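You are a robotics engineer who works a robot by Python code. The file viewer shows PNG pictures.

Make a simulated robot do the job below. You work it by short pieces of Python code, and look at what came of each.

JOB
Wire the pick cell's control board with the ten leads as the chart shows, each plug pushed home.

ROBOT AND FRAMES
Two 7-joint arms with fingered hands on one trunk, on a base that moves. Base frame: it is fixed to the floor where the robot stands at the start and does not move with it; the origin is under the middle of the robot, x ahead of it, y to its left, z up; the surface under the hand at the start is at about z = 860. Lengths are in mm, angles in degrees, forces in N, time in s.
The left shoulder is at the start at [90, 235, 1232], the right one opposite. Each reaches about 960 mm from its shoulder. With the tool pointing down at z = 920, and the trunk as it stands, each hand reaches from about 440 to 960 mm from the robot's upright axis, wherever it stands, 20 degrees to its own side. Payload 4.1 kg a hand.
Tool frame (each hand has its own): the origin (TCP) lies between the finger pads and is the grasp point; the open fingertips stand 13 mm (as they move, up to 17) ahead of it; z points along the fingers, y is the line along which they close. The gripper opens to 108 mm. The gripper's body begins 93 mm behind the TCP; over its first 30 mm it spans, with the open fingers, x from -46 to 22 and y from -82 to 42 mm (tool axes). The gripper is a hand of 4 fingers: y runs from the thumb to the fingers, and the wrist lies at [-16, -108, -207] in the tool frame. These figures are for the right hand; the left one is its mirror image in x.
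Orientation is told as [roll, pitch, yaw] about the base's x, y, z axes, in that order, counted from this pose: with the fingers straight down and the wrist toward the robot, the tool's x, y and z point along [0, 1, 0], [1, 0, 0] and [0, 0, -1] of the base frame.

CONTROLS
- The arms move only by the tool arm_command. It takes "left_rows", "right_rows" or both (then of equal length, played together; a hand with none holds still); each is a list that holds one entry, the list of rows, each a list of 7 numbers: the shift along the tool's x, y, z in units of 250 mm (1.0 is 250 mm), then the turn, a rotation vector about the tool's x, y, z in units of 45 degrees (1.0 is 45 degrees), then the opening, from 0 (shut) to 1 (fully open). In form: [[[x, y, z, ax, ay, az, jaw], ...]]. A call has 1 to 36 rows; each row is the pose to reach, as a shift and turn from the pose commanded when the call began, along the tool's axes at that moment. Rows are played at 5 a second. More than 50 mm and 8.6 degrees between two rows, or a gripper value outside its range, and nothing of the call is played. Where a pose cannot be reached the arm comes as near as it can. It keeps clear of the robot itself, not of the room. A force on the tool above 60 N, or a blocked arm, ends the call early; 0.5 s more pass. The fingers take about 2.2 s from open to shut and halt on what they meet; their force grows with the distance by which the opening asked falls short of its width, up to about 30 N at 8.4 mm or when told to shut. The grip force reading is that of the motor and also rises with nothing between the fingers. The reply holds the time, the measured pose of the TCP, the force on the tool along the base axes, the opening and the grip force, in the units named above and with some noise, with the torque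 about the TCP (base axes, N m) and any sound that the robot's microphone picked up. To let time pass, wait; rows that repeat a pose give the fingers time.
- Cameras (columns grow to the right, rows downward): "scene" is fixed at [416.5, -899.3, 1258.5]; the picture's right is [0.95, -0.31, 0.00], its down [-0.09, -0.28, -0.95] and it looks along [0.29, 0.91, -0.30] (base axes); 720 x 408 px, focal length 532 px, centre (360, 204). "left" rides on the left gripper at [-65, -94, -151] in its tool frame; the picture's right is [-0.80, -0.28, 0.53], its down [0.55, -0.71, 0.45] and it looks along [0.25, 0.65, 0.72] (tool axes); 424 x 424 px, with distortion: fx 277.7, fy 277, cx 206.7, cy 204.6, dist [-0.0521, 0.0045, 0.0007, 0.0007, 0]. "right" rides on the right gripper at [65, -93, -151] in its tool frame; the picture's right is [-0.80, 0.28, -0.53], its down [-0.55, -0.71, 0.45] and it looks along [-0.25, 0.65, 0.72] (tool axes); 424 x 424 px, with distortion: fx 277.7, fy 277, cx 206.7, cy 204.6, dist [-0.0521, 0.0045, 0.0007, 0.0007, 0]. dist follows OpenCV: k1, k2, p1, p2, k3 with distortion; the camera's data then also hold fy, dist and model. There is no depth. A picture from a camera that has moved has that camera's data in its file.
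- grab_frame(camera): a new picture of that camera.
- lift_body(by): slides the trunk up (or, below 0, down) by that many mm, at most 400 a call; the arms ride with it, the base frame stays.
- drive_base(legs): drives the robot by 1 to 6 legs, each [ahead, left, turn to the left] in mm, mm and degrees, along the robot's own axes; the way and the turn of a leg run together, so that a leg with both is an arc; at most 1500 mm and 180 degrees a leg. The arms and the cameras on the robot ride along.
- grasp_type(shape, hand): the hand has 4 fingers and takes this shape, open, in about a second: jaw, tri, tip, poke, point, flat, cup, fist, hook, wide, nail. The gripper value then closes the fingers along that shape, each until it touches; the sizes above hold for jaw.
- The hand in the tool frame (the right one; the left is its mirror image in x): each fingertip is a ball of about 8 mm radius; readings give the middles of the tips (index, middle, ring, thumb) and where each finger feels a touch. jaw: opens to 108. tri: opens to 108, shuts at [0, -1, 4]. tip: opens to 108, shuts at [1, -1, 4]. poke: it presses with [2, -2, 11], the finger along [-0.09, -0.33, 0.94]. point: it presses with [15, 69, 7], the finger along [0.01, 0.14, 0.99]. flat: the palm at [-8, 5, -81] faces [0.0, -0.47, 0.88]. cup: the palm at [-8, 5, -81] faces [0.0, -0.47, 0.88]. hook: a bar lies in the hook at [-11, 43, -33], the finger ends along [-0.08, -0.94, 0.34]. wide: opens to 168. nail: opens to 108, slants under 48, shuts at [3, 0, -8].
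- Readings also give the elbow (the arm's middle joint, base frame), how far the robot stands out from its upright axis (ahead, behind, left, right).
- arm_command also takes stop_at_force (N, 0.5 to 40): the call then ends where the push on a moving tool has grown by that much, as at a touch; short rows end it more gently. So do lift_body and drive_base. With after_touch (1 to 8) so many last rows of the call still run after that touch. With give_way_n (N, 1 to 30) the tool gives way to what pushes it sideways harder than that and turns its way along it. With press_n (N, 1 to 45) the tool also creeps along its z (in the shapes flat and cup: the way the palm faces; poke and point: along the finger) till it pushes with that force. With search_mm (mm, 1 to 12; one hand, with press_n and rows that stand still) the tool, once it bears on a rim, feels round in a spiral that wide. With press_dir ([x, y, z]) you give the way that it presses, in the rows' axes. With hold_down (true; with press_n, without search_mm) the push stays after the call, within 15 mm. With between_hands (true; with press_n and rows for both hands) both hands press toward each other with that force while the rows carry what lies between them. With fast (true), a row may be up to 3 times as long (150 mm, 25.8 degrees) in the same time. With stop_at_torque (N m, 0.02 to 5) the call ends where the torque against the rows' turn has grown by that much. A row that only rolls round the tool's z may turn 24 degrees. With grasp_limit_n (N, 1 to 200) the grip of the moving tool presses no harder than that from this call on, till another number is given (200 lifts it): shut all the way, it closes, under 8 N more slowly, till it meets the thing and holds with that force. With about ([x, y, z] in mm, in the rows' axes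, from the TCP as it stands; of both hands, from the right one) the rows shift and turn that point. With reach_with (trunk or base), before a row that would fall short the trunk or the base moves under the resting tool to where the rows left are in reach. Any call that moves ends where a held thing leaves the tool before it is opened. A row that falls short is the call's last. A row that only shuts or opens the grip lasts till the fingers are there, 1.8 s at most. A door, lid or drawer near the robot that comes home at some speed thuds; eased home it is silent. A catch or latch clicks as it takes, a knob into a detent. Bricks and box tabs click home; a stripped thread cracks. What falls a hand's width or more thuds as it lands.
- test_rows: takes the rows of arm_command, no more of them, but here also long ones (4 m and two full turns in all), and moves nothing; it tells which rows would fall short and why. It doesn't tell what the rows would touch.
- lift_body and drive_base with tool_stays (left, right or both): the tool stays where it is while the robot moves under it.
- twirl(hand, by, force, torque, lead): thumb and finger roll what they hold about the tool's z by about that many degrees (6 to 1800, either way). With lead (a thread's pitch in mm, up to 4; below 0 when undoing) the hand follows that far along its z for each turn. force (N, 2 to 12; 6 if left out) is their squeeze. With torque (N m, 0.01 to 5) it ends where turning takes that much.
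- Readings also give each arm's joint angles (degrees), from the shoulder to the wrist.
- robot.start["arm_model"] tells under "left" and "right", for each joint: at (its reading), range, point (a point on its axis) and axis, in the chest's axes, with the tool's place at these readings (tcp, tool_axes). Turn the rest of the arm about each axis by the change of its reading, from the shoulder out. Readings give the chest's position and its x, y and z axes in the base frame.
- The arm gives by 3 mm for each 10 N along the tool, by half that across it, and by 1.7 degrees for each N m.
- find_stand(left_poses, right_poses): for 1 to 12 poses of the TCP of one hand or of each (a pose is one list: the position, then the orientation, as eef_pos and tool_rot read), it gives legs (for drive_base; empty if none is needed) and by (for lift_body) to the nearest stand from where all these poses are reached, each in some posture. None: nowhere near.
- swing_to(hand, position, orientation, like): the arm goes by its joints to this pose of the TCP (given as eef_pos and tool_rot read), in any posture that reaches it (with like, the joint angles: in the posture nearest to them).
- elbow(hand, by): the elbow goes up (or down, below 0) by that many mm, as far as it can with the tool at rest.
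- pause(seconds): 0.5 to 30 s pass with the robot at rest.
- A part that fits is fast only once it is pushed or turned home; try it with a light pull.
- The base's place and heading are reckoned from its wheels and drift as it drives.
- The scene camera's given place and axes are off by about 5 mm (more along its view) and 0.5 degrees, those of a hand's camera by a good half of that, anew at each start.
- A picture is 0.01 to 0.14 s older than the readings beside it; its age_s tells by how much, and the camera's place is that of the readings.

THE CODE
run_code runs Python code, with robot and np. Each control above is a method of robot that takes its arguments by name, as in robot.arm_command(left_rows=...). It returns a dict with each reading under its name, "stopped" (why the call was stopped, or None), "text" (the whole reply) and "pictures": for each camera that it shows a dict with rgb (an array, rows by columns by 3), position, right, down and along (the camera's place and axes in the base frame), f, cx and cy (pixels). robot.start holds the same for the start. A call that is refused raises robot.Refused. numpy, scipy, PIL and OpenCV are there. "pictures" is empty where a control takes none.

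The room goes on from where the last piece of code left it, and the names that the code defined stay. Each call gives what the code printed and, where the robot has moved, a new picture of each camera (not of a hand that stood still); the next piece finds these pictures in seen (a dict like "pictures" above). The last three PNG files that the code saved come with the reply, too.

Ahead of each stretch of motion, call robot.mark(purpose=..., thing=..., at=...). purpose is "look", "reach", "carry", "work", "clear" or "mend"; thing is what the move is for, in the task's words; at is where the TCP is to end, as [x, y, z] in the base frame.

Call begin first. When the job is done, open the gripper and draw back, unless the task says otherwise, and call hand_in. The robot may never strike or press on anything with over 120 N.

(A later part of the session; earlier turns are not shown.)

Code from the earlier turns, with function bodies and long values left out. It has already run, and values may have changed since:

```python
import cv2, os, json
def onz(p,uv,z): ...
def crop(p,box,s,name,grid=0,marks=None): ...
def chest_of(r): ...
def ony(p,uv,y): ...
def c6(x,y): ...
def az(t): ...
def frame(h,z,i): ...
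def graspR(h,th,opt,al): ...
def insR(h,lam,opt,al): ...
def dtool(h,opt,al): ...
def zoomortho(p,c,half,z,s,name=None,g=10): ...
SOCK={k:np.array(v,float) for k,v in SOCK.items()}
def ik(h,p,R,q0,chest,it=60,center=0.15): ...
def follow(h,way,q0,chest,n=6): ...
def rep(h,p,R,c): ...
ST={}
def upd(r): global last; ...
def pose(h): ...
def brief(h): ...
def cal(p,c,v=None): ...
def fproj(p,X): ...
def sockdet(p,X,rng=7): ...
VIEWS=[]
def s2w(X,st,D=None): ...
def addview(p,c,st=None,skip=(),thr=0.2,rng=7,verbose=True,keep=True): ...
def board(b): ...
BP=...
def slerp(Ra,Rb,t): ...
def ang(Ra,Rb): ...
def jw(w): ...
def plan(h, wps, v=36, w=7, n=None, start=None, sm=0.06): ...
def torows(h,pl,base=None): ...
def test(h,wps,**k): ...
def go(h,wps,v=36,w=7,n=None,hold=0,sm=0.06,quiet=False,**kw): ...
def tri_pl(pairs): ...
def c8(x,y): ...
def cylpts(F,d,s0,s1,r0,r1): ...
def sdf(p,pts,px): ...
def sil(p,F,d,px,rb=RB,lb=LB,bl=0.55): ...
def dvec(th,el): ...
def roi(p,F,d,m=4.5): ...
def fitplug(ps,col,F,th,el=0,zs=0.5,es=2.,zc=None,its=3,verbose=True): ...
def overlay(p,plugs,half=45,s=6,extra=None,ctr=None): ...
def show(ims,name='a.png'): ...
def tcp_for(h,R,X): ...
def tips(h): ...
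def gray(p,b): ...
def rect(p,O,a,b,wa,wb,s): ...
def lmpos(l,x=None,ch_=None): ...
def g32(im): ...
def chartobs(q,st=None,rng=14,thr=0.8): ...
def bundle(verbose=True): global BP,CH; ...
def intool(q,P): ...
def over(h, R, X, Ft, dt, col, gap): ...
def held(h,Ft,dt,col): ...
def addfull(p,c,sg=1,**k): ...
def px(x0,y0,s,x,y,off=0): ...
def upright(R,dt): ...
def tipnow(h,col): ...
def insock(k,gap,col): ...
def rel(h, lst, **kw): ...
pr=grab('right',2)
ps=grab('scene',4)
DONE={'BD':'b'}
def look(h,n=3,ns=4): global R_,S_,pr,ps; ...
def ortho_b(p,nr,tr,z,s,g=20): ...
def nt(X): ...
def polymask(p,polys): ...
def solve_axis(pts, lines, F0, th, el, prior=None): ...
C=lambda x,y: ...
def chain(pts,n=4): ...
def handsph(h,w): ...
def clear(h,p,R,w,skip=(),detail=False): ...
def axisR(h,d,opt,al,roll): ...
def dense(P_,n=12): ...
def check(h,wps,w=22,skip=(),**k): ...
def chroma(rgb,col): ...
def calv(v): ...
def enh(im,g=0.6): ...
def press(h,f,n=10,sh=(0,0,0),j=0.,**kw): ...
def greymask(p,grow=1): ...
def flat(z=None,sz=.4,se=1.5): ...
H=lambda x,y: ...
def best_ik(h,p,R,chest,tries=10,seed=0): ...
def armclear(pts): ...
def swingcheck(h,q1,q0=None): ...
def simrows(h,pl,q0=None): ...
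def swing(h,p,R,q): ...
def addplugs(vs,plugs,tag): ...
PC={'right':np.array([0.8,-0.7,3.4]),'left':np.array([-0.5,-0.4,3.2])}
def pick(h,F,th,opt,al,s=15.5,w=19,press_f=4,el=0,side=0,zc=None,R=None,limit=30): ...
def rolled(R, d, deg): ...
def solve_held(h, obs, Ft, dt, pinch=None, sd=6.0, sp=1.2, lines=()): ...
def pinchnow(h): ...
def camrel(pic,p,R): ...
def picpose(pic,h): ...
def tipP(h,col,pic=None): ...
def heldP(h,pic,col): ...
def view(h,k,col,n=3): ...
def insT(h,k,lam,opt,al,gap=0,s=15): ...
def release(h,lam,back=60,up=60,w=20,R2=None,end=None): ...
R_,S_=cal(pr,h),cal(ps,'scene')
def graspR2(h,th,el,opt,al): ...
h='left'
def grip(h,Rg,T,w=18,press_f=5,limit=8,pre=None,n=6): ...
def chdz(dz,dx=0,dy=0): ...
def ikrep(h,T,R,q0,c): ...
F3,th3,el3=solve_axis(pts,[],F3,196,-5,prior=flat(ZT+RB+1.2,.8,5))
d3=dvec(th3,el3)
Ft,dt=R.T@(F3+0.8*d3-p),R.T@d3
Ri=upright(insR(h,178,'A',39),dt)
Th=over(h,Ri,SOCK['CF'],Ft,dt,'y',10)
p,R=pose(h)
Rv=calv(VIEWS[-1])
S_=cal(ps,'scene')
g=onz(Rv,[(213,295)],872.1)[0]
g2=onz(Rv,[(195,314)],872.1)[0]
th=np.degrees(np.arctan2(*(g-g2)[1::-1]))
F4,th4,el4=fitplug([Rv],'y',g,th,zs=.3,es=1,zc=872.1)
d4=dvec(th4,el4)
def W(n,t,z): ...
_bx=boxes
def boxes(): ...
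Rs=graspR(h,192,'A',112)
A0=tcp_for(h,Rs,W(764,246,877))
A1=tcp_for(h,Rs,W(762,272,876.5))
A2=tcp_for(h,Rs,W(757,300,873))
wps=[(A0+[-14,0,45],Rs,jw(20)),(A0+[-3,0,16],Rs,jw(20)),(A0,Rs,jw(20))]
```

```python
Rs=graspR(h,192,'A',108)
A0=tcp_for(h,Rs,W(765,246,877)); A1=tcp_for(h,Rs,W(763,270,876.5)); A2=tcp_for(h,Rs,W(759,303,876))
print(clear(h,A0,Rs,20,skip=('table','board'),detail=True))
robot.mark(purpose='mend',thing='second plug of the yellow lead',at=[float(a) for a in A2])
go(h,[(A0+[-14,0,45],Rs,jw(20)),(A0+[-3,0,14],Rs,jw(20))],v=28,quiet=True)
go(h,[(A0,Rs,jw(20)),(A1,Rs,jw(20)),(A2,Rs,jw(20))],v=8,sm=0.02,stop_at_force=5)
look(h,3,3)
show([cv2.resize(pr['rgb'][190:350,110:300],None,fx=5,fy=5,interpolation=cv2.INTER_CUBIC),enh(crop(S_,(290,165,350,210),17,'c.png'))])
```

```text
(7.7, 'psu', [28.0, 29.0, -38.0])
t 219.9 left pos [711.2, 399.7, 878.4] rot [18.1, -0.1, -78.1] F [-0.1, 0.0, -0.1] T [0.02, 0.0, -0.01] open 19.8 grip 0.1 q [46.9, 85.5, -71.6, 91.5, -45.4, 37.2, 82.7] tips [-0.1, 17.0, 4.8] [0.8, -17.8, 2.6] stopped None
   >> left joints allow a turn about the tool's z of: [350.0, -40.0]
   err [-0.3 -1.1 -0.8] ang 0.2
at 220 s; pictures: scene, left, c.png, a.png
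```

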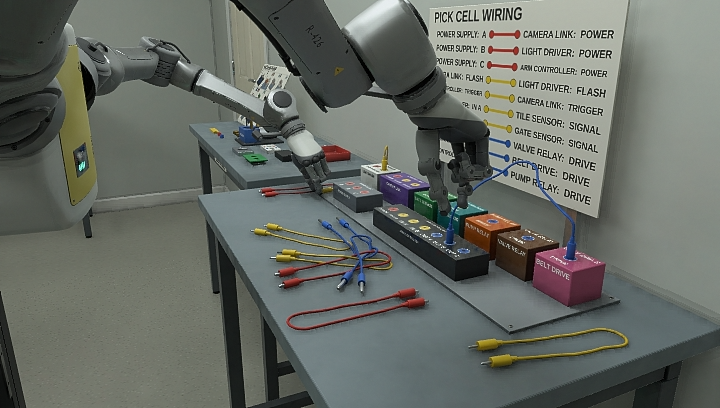

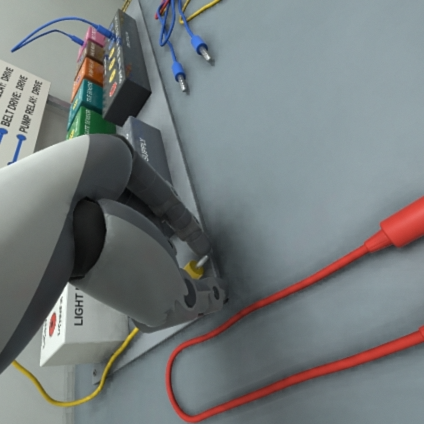

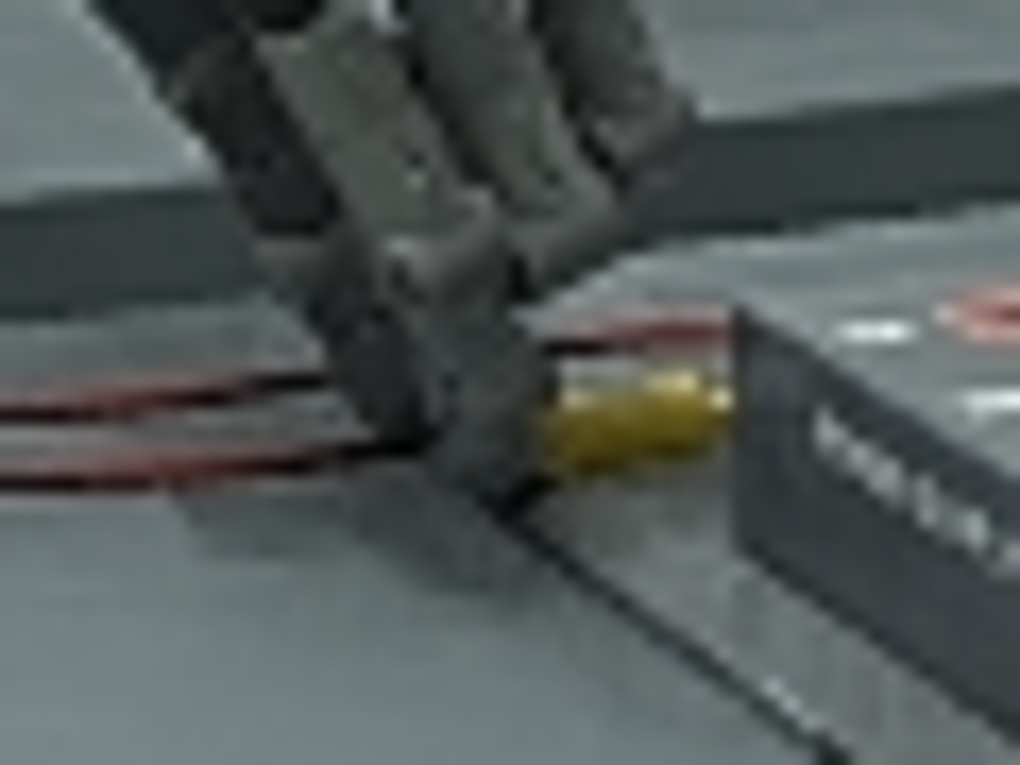

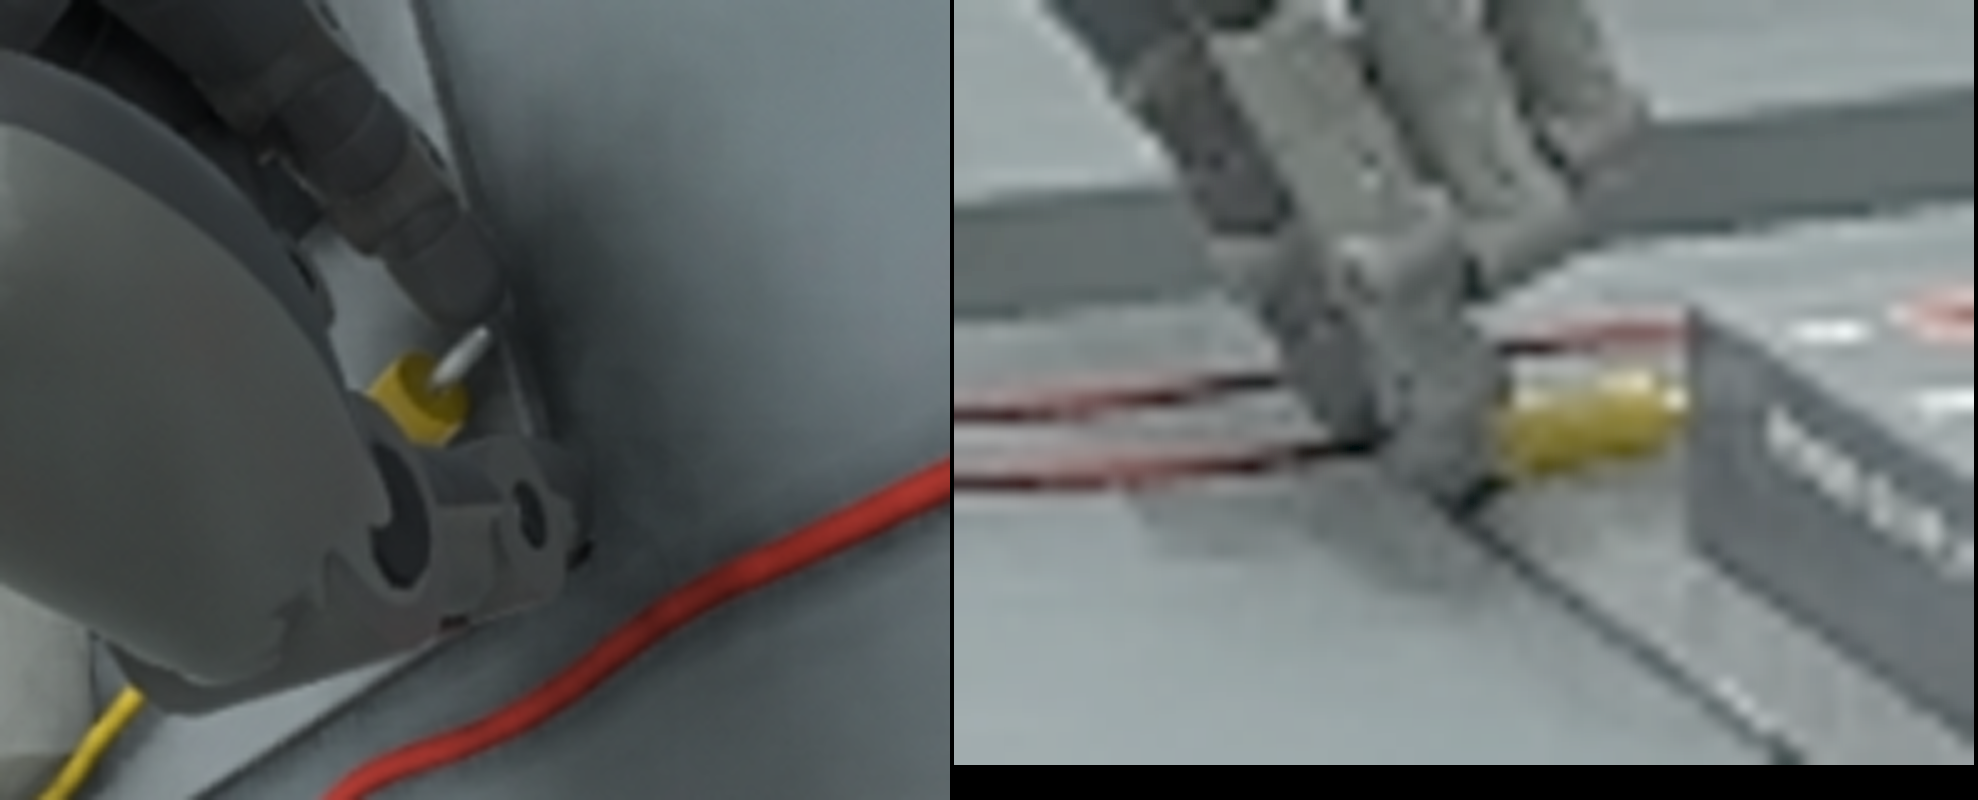

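```python
pts=[(R_,14.7,px(110,190,5,484,330),.6),(R_,0,px(110,190,5,432,388),.5),(S_,-25,px(290,165,17,708,415),.6)]
F4,th4,el4=solve_axis(pts,[(S_,px(290,165,17,590,438),.5)],W(773,298,872),200,0,prior=flat(872.1,.4,1)); d4=dvec(th4,0); print(nt(F4),nt(F4-25*d4))
Rg=graspR(h,th4,'A',58); G=F4-11*d4; G[2]=865.8+11.3; T=tcp_for(h,Rg,G)
print(clear(h,T,Rg,18,skip=('table','board'),detail=True),clear(h,T,Rg,18,skip=('psu',),detail=True),ikrep(h,T,Rg,ST['left_joint angles'],chest_of(ST)))
show([overlay(R_,[(F4,d4,'y')],half=35,s=12),overlay(S_,[(F4,d4,'y')],half=20,s=21)])
```

```text
F [729.2 394.  872.5] th,el [195.3   0.5] sd [0.6 0.4 0.4 2.4 0.9] res [ 1.2 -0.9 -0.8  0.8  0.7  0.9  0.8  0.6  0.5]
[775.1 293.5 872.5] [799.9 296.8 872.5]
(1.3, 'psu', [-7.0, 36.0, -34.0]) (4.1, 'board', [-1.0, -18.0, 2.0]) e 0/0 mg 16 q [65, 52, -93, 27, -29, 99, 95] elb [ 514.  463. 1122.] arm 26
at 220 s; pictures: a.png
```

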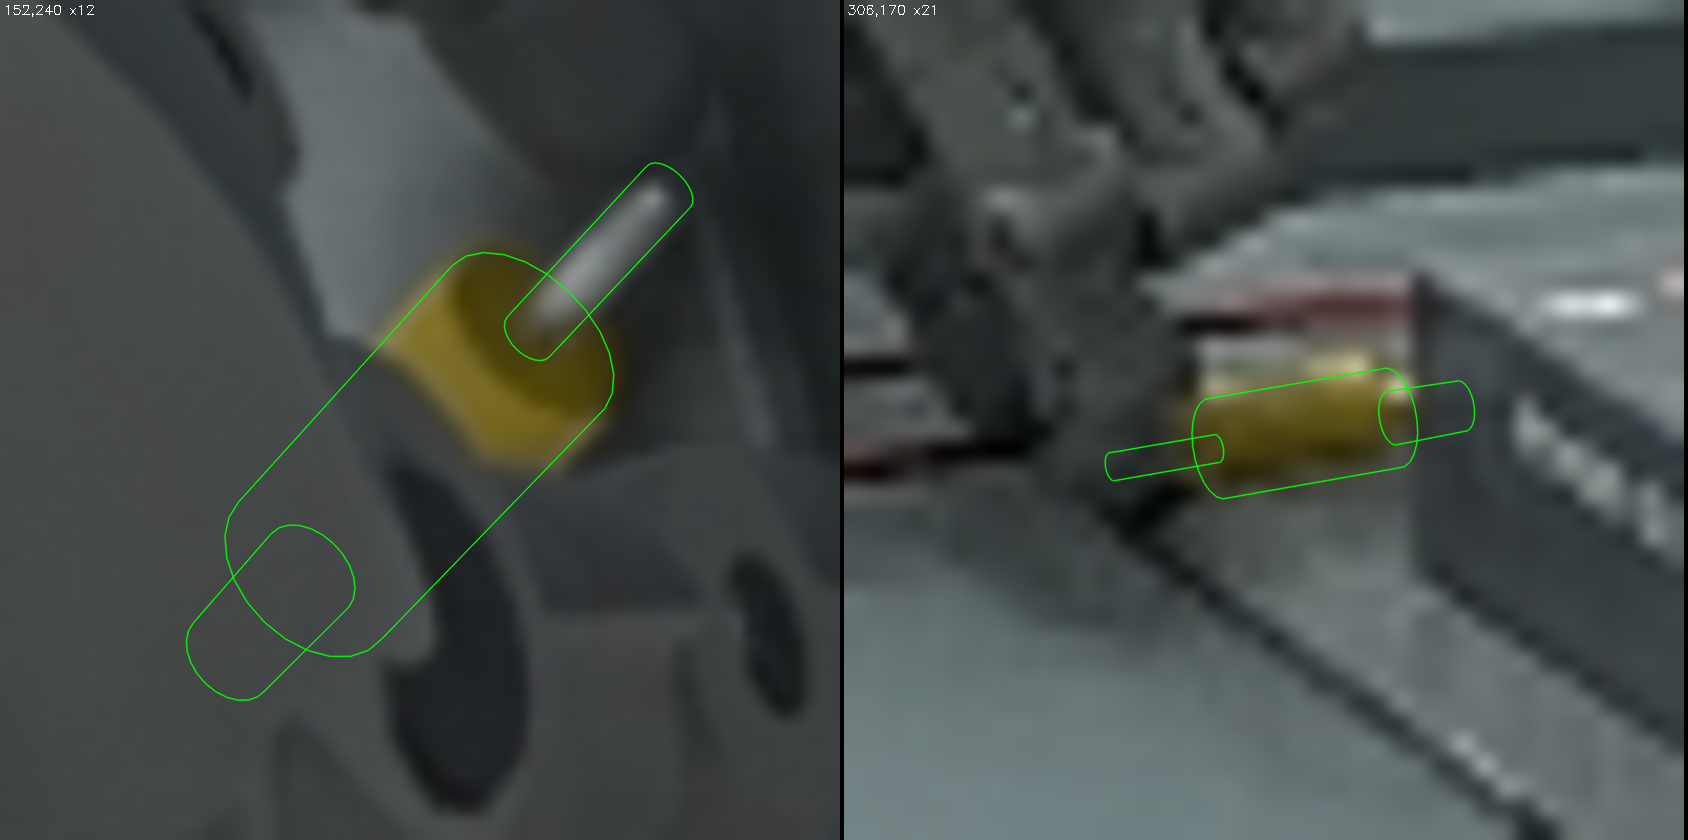

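```python
Rg=graspR(h,th4,'A',66); G=F4-11*d4; G[2]=865.8+11.0; T=tcp_for(h,Rg,G)
print(clear(h,T,Rg,17,skip=('table','board'),detail=True))
p,R=pose(h)
go(h,[(p+[2,-2,9],slerp(R,Rg,.12),jw(18)),(T+[-3,0,12],Rg,jw(17))],quiet=True)
go(h,[(T,Rg,jw(17))],n=3,quiet=True,stop_at_force=5); print(pose(h)[0]-T,ST[h+'_ft_force'],ST[h+'_touch'])
sh=W(-26,8,0.3)
r=rel(h,[([0,0,0],0.)]*2+[(sh*a,0.) for a in (.12,.35,.62,.87,1,1)],grasp_limit_n=5); brief(h)
look(h,3,3); F5=F4+sh
show([overlay(R_,[(F5,d4,'y')],half=35,s=12),overlay(S_,[(F5,d4,'y')],half=20,s=21)])
```

```text
(1.5, 'psu', [-7.0, 35.0, -34.0])
[-0.6 -1.3  0.9] [0.0, 0.1, 0.7] [None, None, None, [7.0, -18.7, 12.2]]
t 226.4 left pos [713.7, 399.8, 880.3] rot [-23.9, 0.0, -74.5] F [-0.2, -0.4, 0.0] T [0.02, 0.02, 0.0] open 8.1 grip 5.1 q [60.3, 66.4, -82.2, 54.0, -36.7, 82.6, 99.0] tips [-1.6, 11.4, 4.1] [-0.1, -12.3, 2.6] stopped None
   >> left_touch: [[-0.1, 6.2, 6.1], -, -, [1.1, -6.0, 5.1]]
   >> left joints allow a turn about the tool's z of: [40.0, -60.0]
at 226 s; pictures: scene, left, a.png
```

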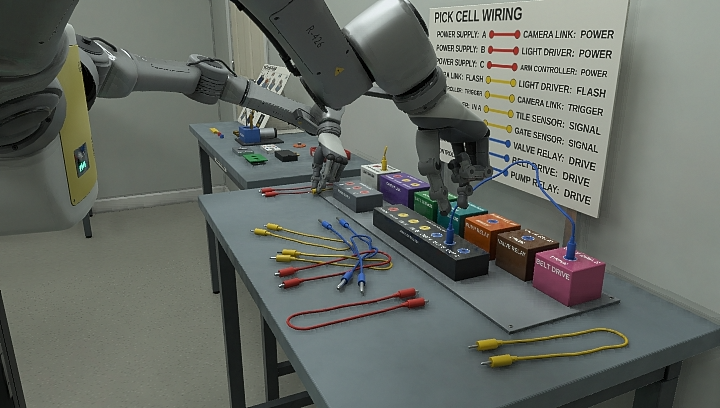

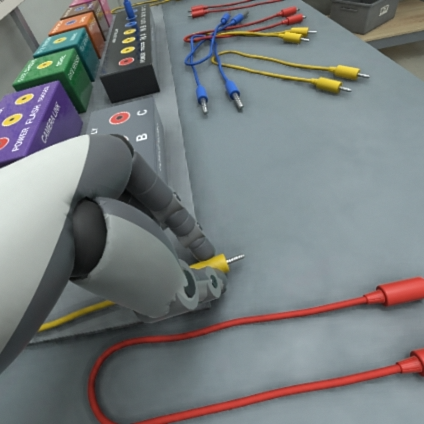

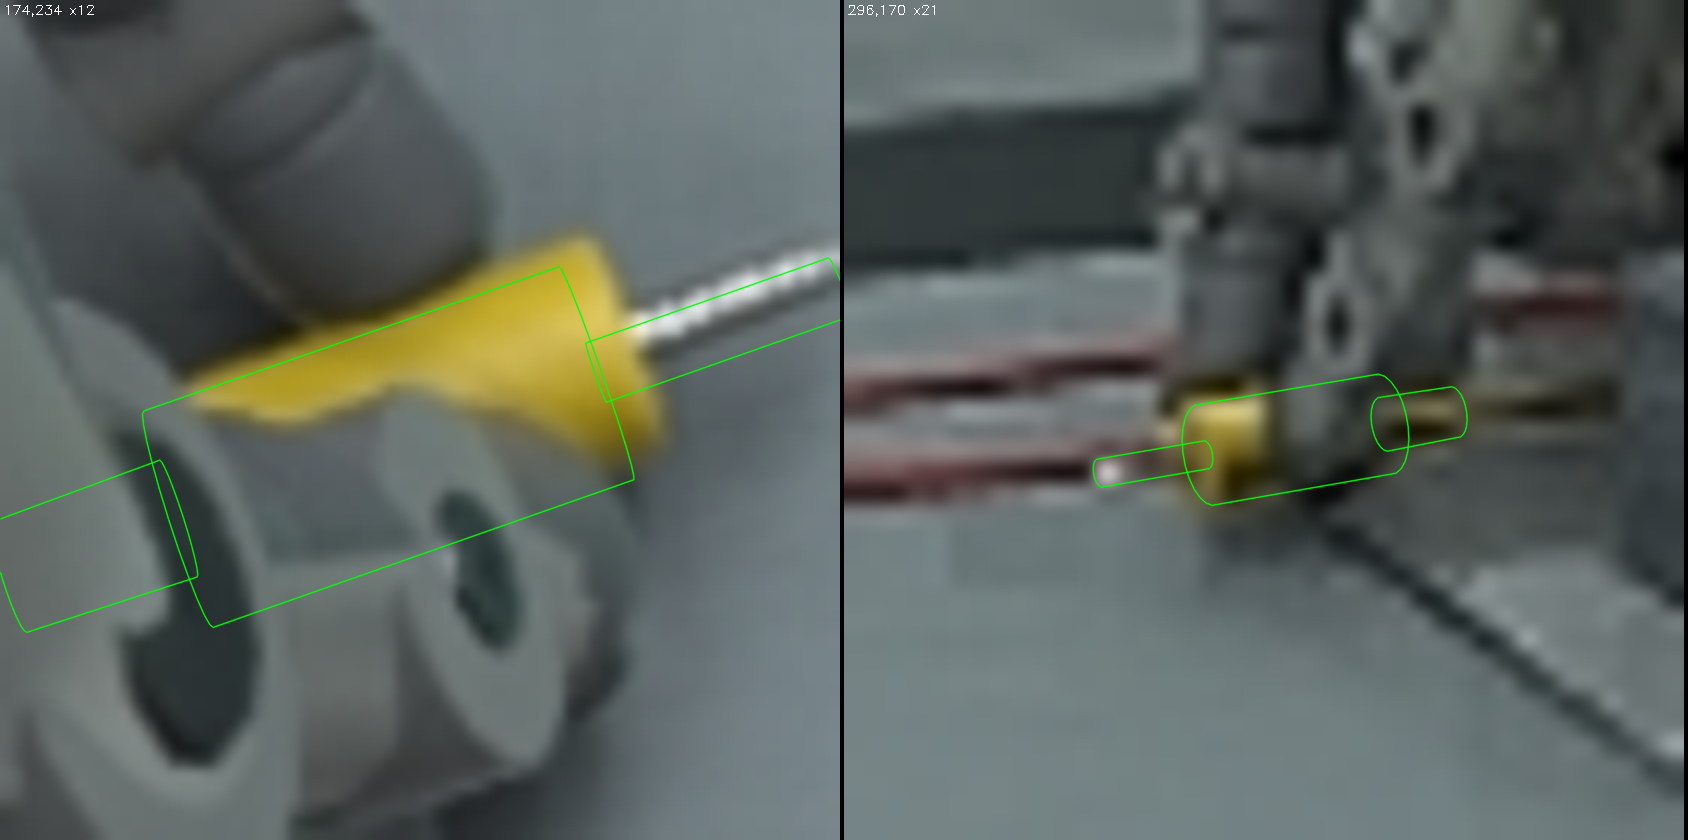

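```python
F5=F4+sh+d4*1.2; Rg2=graspR(h,th4,'A',52); G=F5-10.5*d4; G[2]=877; T=tcp_for(h,Rg2,G); print(nt(G))
print(clear(h,T-[0,0,5],Rg2,17,skip=('table','board'),detail=True),clear(h,T-[0,0,5],Rg2,17,skip=('table','psu'),detail=True),ikrep(h,T,Rg2,ST['left_joint angles'],chest_of(ST)))
p,R=pose(h)
robot.mark(purpose='reach',thing='second plug of the yellow lead',at=[float(a) for a in T-[0,0,5]])
go(h,[(p,R,jw(17)),(T+[0,0,1],Rg2,jw(17))],n=5)
look(h,3,3)
show([overlay(R_,[(F5,d4,'y')],half=35,s=12),overlay(S_,[(F5,d4,'y')],half=20,s=21)])
```

```text
[758.3 302.7 877. ]
(6.6, 'psu', [-8.0, 38.0, -40.0]) (0.4, 'board', [-1.0, 16.0, 2.0]) e 0/0 mg 14 q [63, 54, -94, 31, -27, 101, 98] elb [ 504.  477. 1123.] arm 12
t 228.3 left pos [715.6, 401.9, 880.4] rot [-38.0, 0.0, -74.9] F [-0.5, -0.3, 0.1] T [-0.02, -0.01, -0.01] open 14.5 grip 0.1 q [62.1, 54.8, -87.1, 31.3, -32.6, 101.8, 99.2] tips [0.0, 15.8, 4.8] [0.1, -16.1, 4.1] stopped None
   >> left joints allow a turn about the tool's z of: [10.0, -60.0]
   err [1.9 0.8 0.2] ang 0.2
at 228 s; pictures: scene, left, a.png
```

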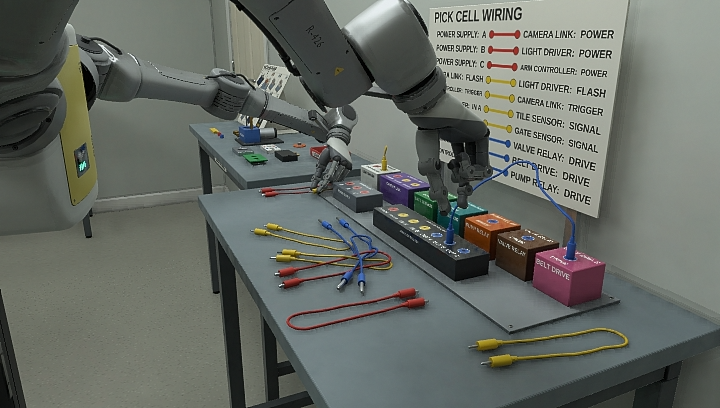

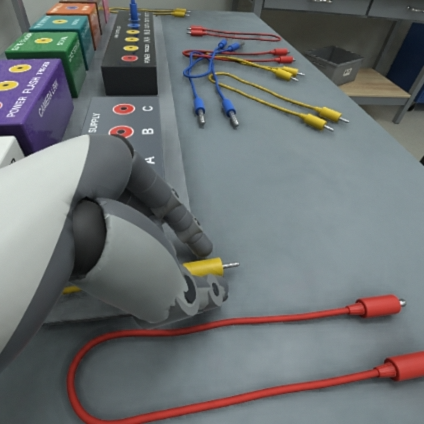

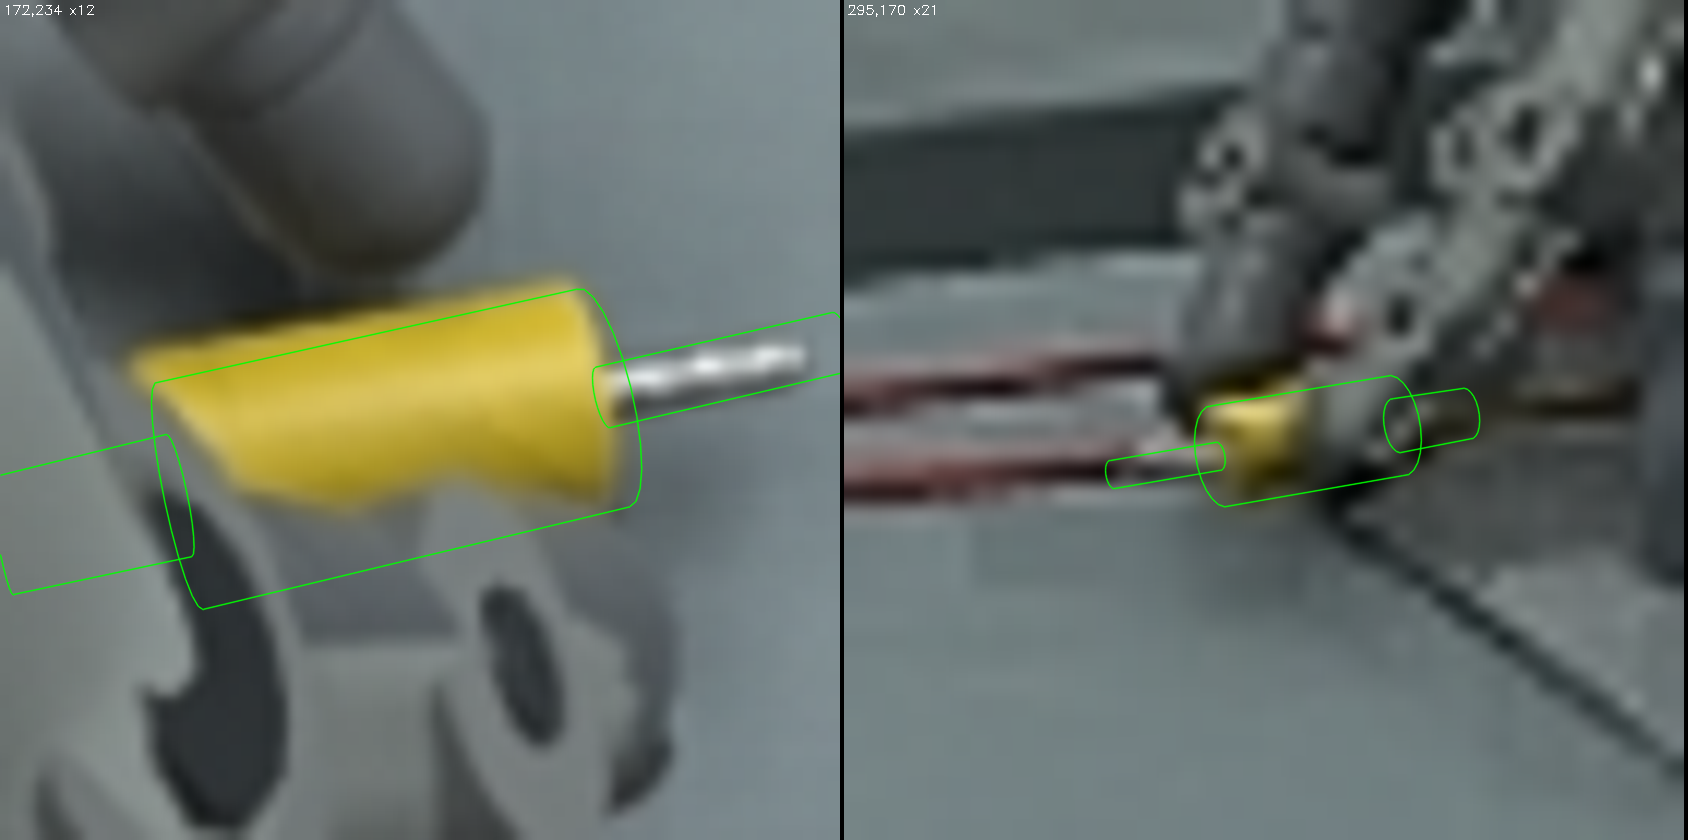

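```python
p,R=picpose(pr,h); pc=p+R@PC[h]; print(nt(pc))
tg=W(758.3,302,871.8); s_=tg-pc
r=rel(h,[(s_*[1,1,.3],jw(17)),(s_*[1,1,.7],jw(17)),(s_,jw(17))],stop_at_force=3); print(nt(pose(h)[0]+R@PC[h]),ST[h+'_ft_force'],ST[h+'_touch'],ST['stopped'])
r=rel(h,[([0,0,0],0.)]*3,grasp_limit_n=10); brief(h)
look(h,3,3); F5=F5-d4*1.3; p,R=picpose(pr,h); print(nt(p+R@PC[h]))
show([overlay(R_,[(F5,d4,'y')],half=35,s=12),overlay(S_,[(F5,d4,'y')],half=20,s=21)])
```

```text
[758.8 300.8 877.3]
[759.5 303.  873.4] [0.4, -0.3, 1.3] [[6.4, 16.0, 7.1], None, None, None] None
t 231.6 left pos [715.4, 402.8, 875.1] rot [-38.0, 0.0, -74.8] F [0.2, 0.5, 0.3] T [0.01, 0.0, 0.03] open 8.3 grip 5.0 q [61.7, 54.3, -87.2, 30.3, -32.5, 102.0, 98.5] tips [-0.4, 12.0, 4.9] [0.5, -11.5, 3.1] stopped None
   >> left_touch: [[-0.8, 6.7, 4.1], -, -, [-0.4, -6.1, 4.5]]
   >> left joints allow a turn about the tool's z of: [10.0, -60.0]
[760.9 302.5 873.1]
at 232 s; pictures: scene, left, a.png
```

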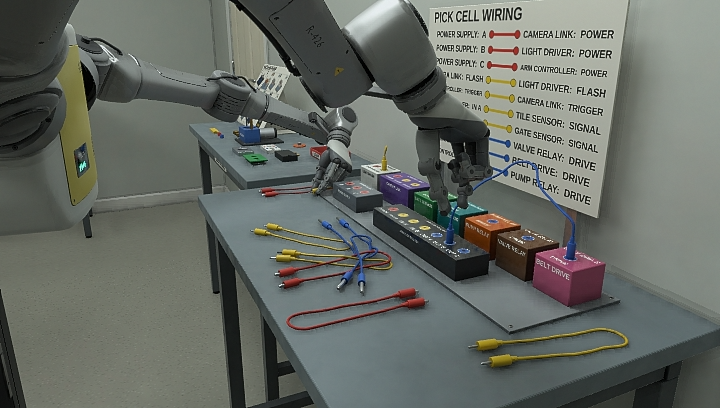

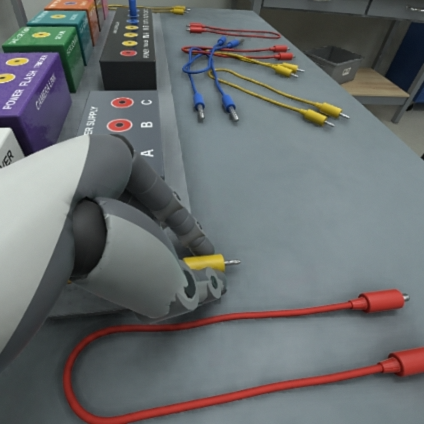

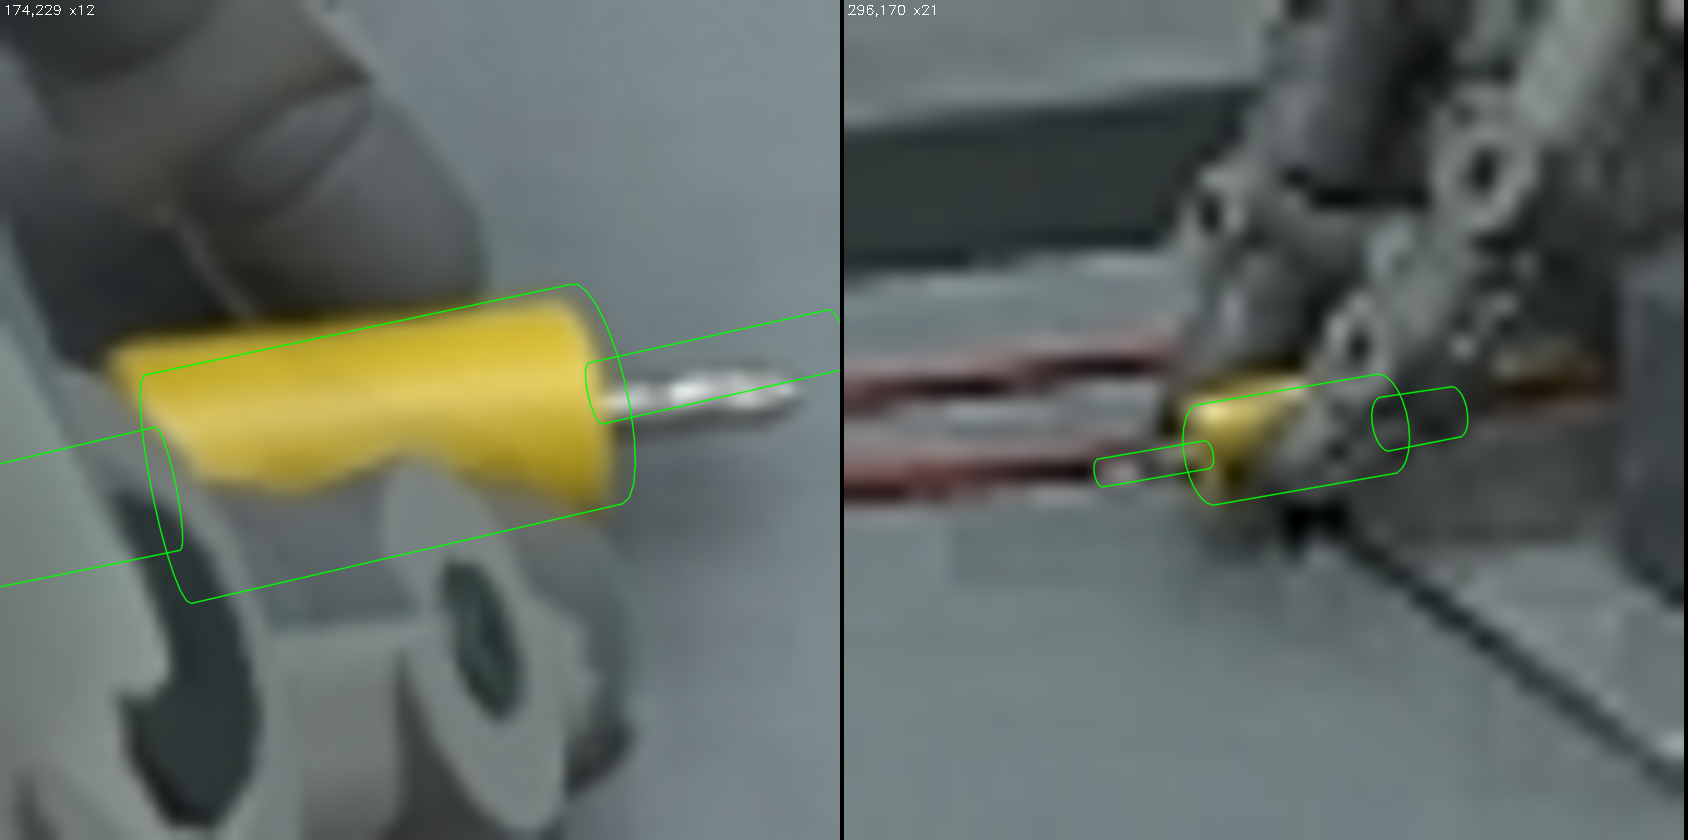

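```python
P=picpose(pr,h); p,R=P
Ft,dt=solve_held(h,[(R_,P,14.7,px(174,229,12,803,390),.5),(R_,P,0,px(174,229,12,583,405),.6),(S_,P,14.7,px(296,170,21,1118,470,844),.5)],R.T@(F5-p),R.T@d4,pinch=pinchnow(h),sp=.6,lines=[(R_,P,px(174,229,12,200,456),.6)])
print(np.degrees(np.arccos(dt[2])))
Ri=upright(insR(h,175,'A',50),dt); Th=over(h,Ri,SOCK['CF'],Ft,dt,'y',9)
p,R=pose(h)
wps=[(p+[-3,0,14],R,0),(p+[-6,0,50],R,0),(np.array([735,372,975.]),slerp(R,Ri,.35),0),(np.array([820,295,1003.]),slerp(R,Ri,.85),0),(Th+[-8,2,22],Ri,0),(Th,Ri,0)]
check(h,wps,v=30,skip=('table','board')); simrows(h,plan(h,wps,v=30))
robot.mark(purpose='carry',thing='second yellow plug to CAMERA LINK: FLASH',at=[float(a) for a in Th])
go(h,wps,v=28,hold=1,grasp_limit_n=12)
view(h,'CF','y')
```

```text
F [-7.6 -1.  10.7] d [-73.9  -7.5  67. ] dang [-4.   4.6] sd [0.3 0.3 0.6 2.3 1.5] res [ 1.4 -1.  -2.   0.9 -1.   1.4  0.5 -0.7  0.8  0.3 -0.  -0.   0.6  0.   0.7]
47.94996465075587
min clear (13.0, 'psu', [-8.0, 36.0, -40.0])
18 rows: every row is in reach
left fingertips at the last pose, as now bent (base frame): [[895.0, 234.0, 960.0], [856.0, 256.0, 1011.0], [862.0, 260.0, 1029.0], [897.0, 258.0, 960.0]]
sim: q [55, 61, -61, 75, -48, 33, 61] worst 0 minmarg 13 arm 15 maxstep 7 elbow [ 462.  520. 1121.]
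t 236.7 left pos [893.2, 245.3, 964.3] rot [47.4, -4.3, -94.9] F [0.0, -0.8, -0.2] T [0.01, 0.0, 0.0] open 6.4 grip 4.9 q [55.4, 62.6, -62.1, 77.1, -46.9, 31.8, 61.6] tips [-1.5, 12.3, 4.3] [-0.6, -13.2, 3.0] stopped None
   >> left_touch: [[-0.7, 6.9, 5.5], -, -, [-0.5, -5.8, 4.3]]
   >> left joints allow a turn about the tool's z of: [240.0, -330.0]
   err [-1.8 -1.3  1.2] ang 0.4
tip-sock [-3.1 -2.7  9.8]
at 237 s; pictures: scene, left, a.png
```

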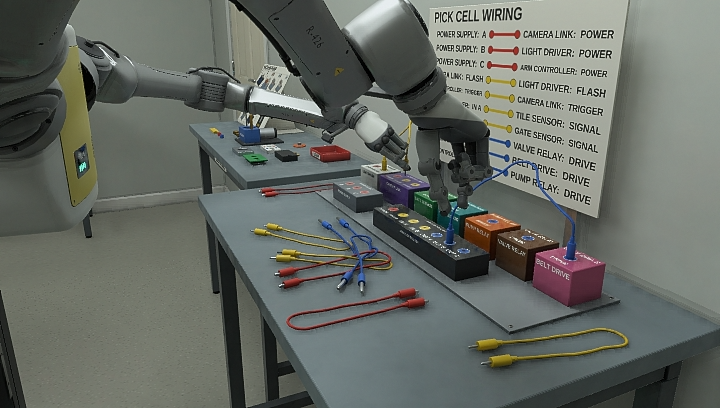

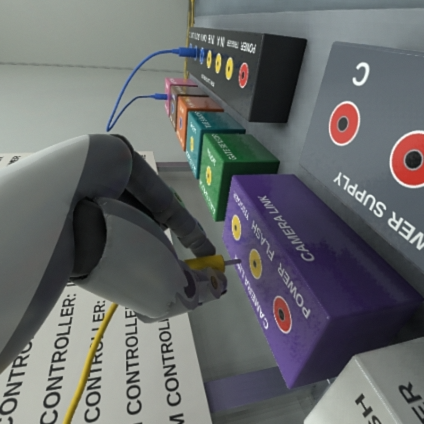

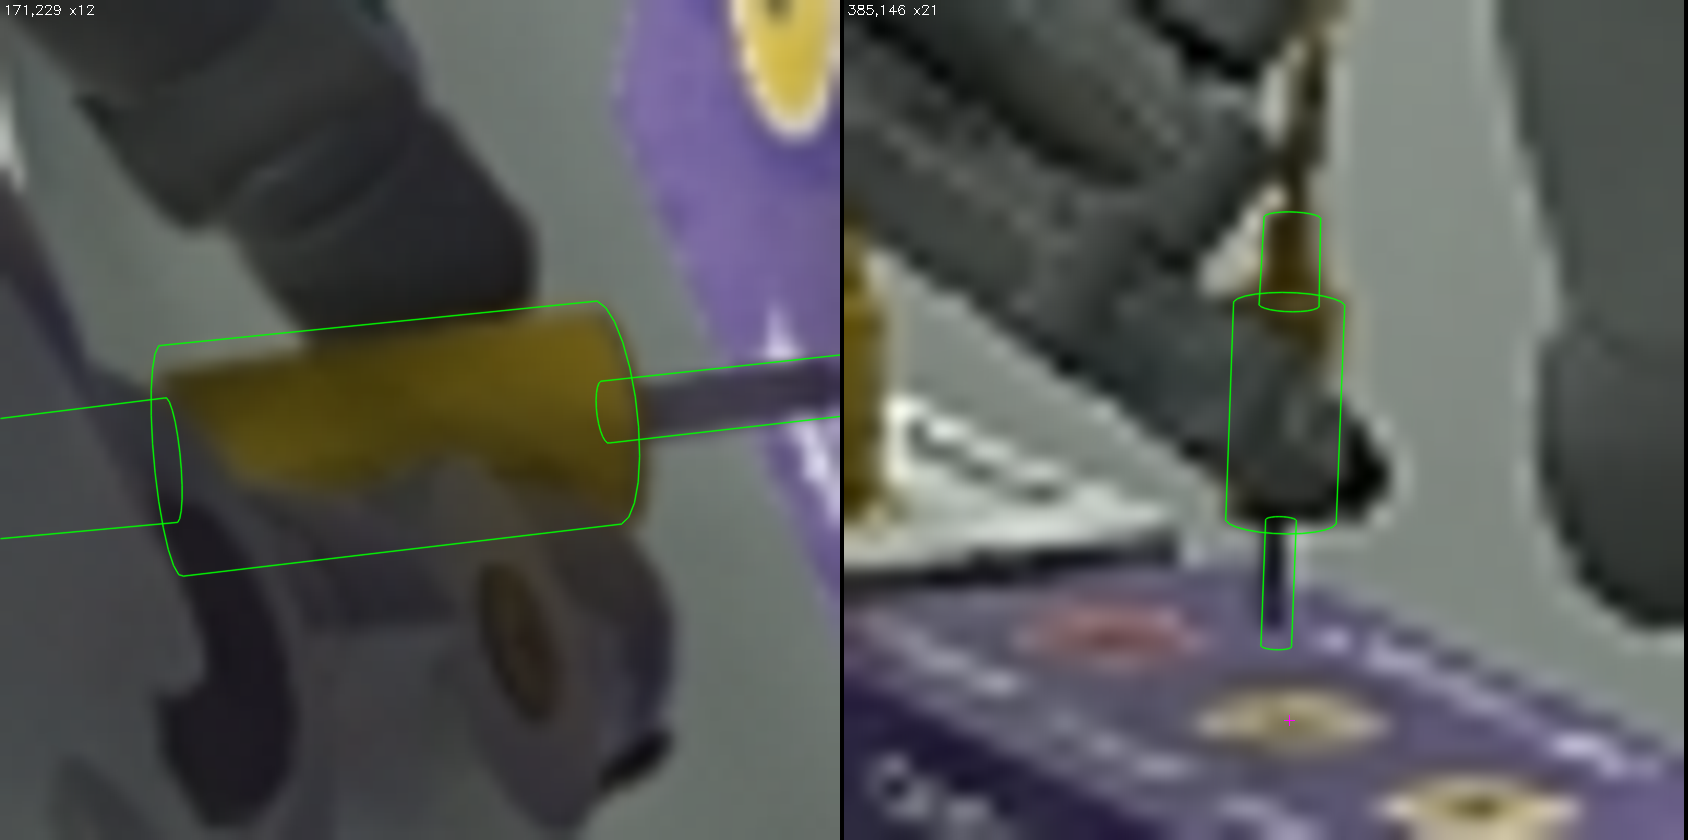

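```python
addfull(pr,h,skip=DONE); bundle(); Rv=calv(VIEWS[-1]); S_=cal(ps,'scene')
X=tipP(h,'y',pr)
show([enh(overlay(Rv,heldP(h,pr,'y'),half=28,s=15,extra=[SOCK['CF']],ctr=X)),overlay(S_,heldP(h,pr,'y'),half=12,s=35,extra=[SOCK['CF']],ctr=X)])
```

```text
left PC(-0.5,-0.5|0.02) AP(-0.6,-0.9|0.13) AT(-0.7,-1.1|0.08) AIA(-1.0,-1.1|0.11) AIB(-0.6,-1.7|0.14) CP(-1.4,-0.5|0.11) CF(-1.3,-0.3|0.07) CT(-1.5,-0.2|0.09) GS(-1.5,-0.3|0.14)
chart pts 0
board [  7.63 817.45 922.32 906.62 926.63  41.98] sd [0.04 0.27 0.29 0.34 0.34 0.03] chart [   7.61 1030.41]
scene [ 0.34  0.4   0.16  2.52 -3.34  0.56] sd [0.04 0.05 0.05 0.97 0.86 0.88]
left [ 0.31 -0.07 -0.08  2.81 -2.45  3.23] sd [0.05 0.05 0.04 0.34 0.31 0.4 ]
right [ 0.2  -0.21 -0.02 -1.12  2.43 -2.34] sd [0.04 0.04 0.04 0.31 0.28 0.44]
drift {0: array([-0.2 , -0.33,  0.02]), 1: array([0., 0., 0.])} rms [0.13 0.05 0.05 0.1  0.1  0.09 0.09 0.03 0.05 0.07 0.06 0.07 0.05 0.06 0.07 0.08 0.1  0.05 0.05 0.07 0.08 0.09]
dv max [(0.02, 0.2), (0.02, 0.4), (0.11, 0.5), (0.14, 0.5), (0.09, 0.5), (0.02, 0.4), (0.05, 0.2), (0.04, 0.3), (0.03, 0.5), (0.07, 0.3), (0.03, 0.9), (0.11, 0.4), (0.07, 0.1), (0.04, 0.7), (0.05, 0.3), (0.01, 0.1), (0.06, 0.5), (0.06, 0.5), (0.11, 0.7), (0.05, 0.4), (0.09, 0.3)]
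at 237 s; pictures: a.png
```

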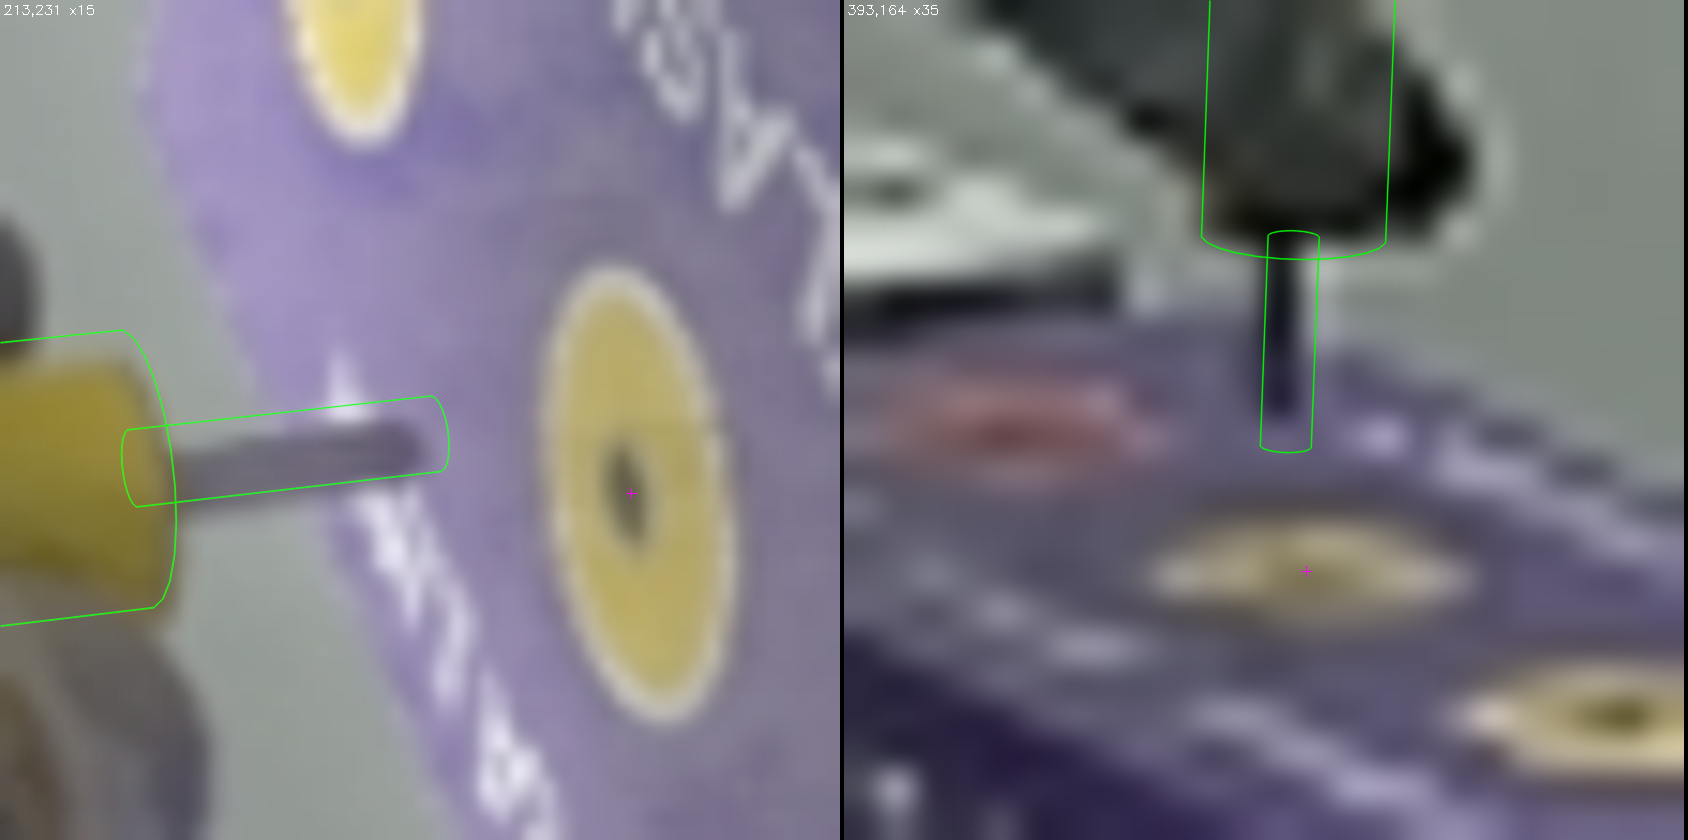

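```python
P=picpose(pr,h); p,R=P
Ft,dt=solve_held(h,[(Rv,P,14.7,px(213,231,15,420,455),.4),(Rv,P,0,px(213,231,15,150,488),.6),(S_,P,14.7,px(393,164,35,1280,420,844),.3),(S_,P,0,px(393,164,35,1282,235,844),.8)],Ft,dt,pinch=pinchnow(h),sp=1.0,lines=[(Rv,P,px(171,229,12,200,487),.6)])
e=SOCK['CF']-(p+R@(Ft+dt*14.7)); print('e',e,'dir',100*R@dt)
robot.mark(purpose='work',thing='yellow plug into CAMERA LINK: FLASH',at=[float(a) for a in p+e-[0,0,14.7]])
s_=e+[0,0,3]
rel(h,[(s_*[.7,.7,.4],0.),(s_,0.),(s_,0.)])
look(h,2,3); p,R=picpose(pr,h); print('tip-sock',tipP(h,'y',pr)-SOCK['CF'])
X=tipP(h,'y',pr); Rv=cal(pr,h)
show([enh(overlay(Rv,heldP(h,pr,'y'),half=28,s=15,extra=[SOCK['CF']],ctr=X)),overlay(S_,heldP(h,pr,'y'),half=12,s=35,extra=[SOCK['CF']],ctr=X)])
```

```text
F [-6.9 -2.2 10.5] d [-74.4  -4.1  66.6] dang [ 0.4 -1.9] sd [0.3 0.3 0.5 2.1 1.4] res [ 1.2 -0.6 -2.5  1.   0.6  1.4  0.4 -0.4  0.7  0.1 -0.3  0.1 -0.2 -0.   1.6 -0.   1.8]
e [  2.6   1.8 -10.3] dir [ -1.9  -3.2 -99.9]
tip-sock [ 1.  -0.3  3.5]
at 238 s; pictures: scene, left, a.png
```

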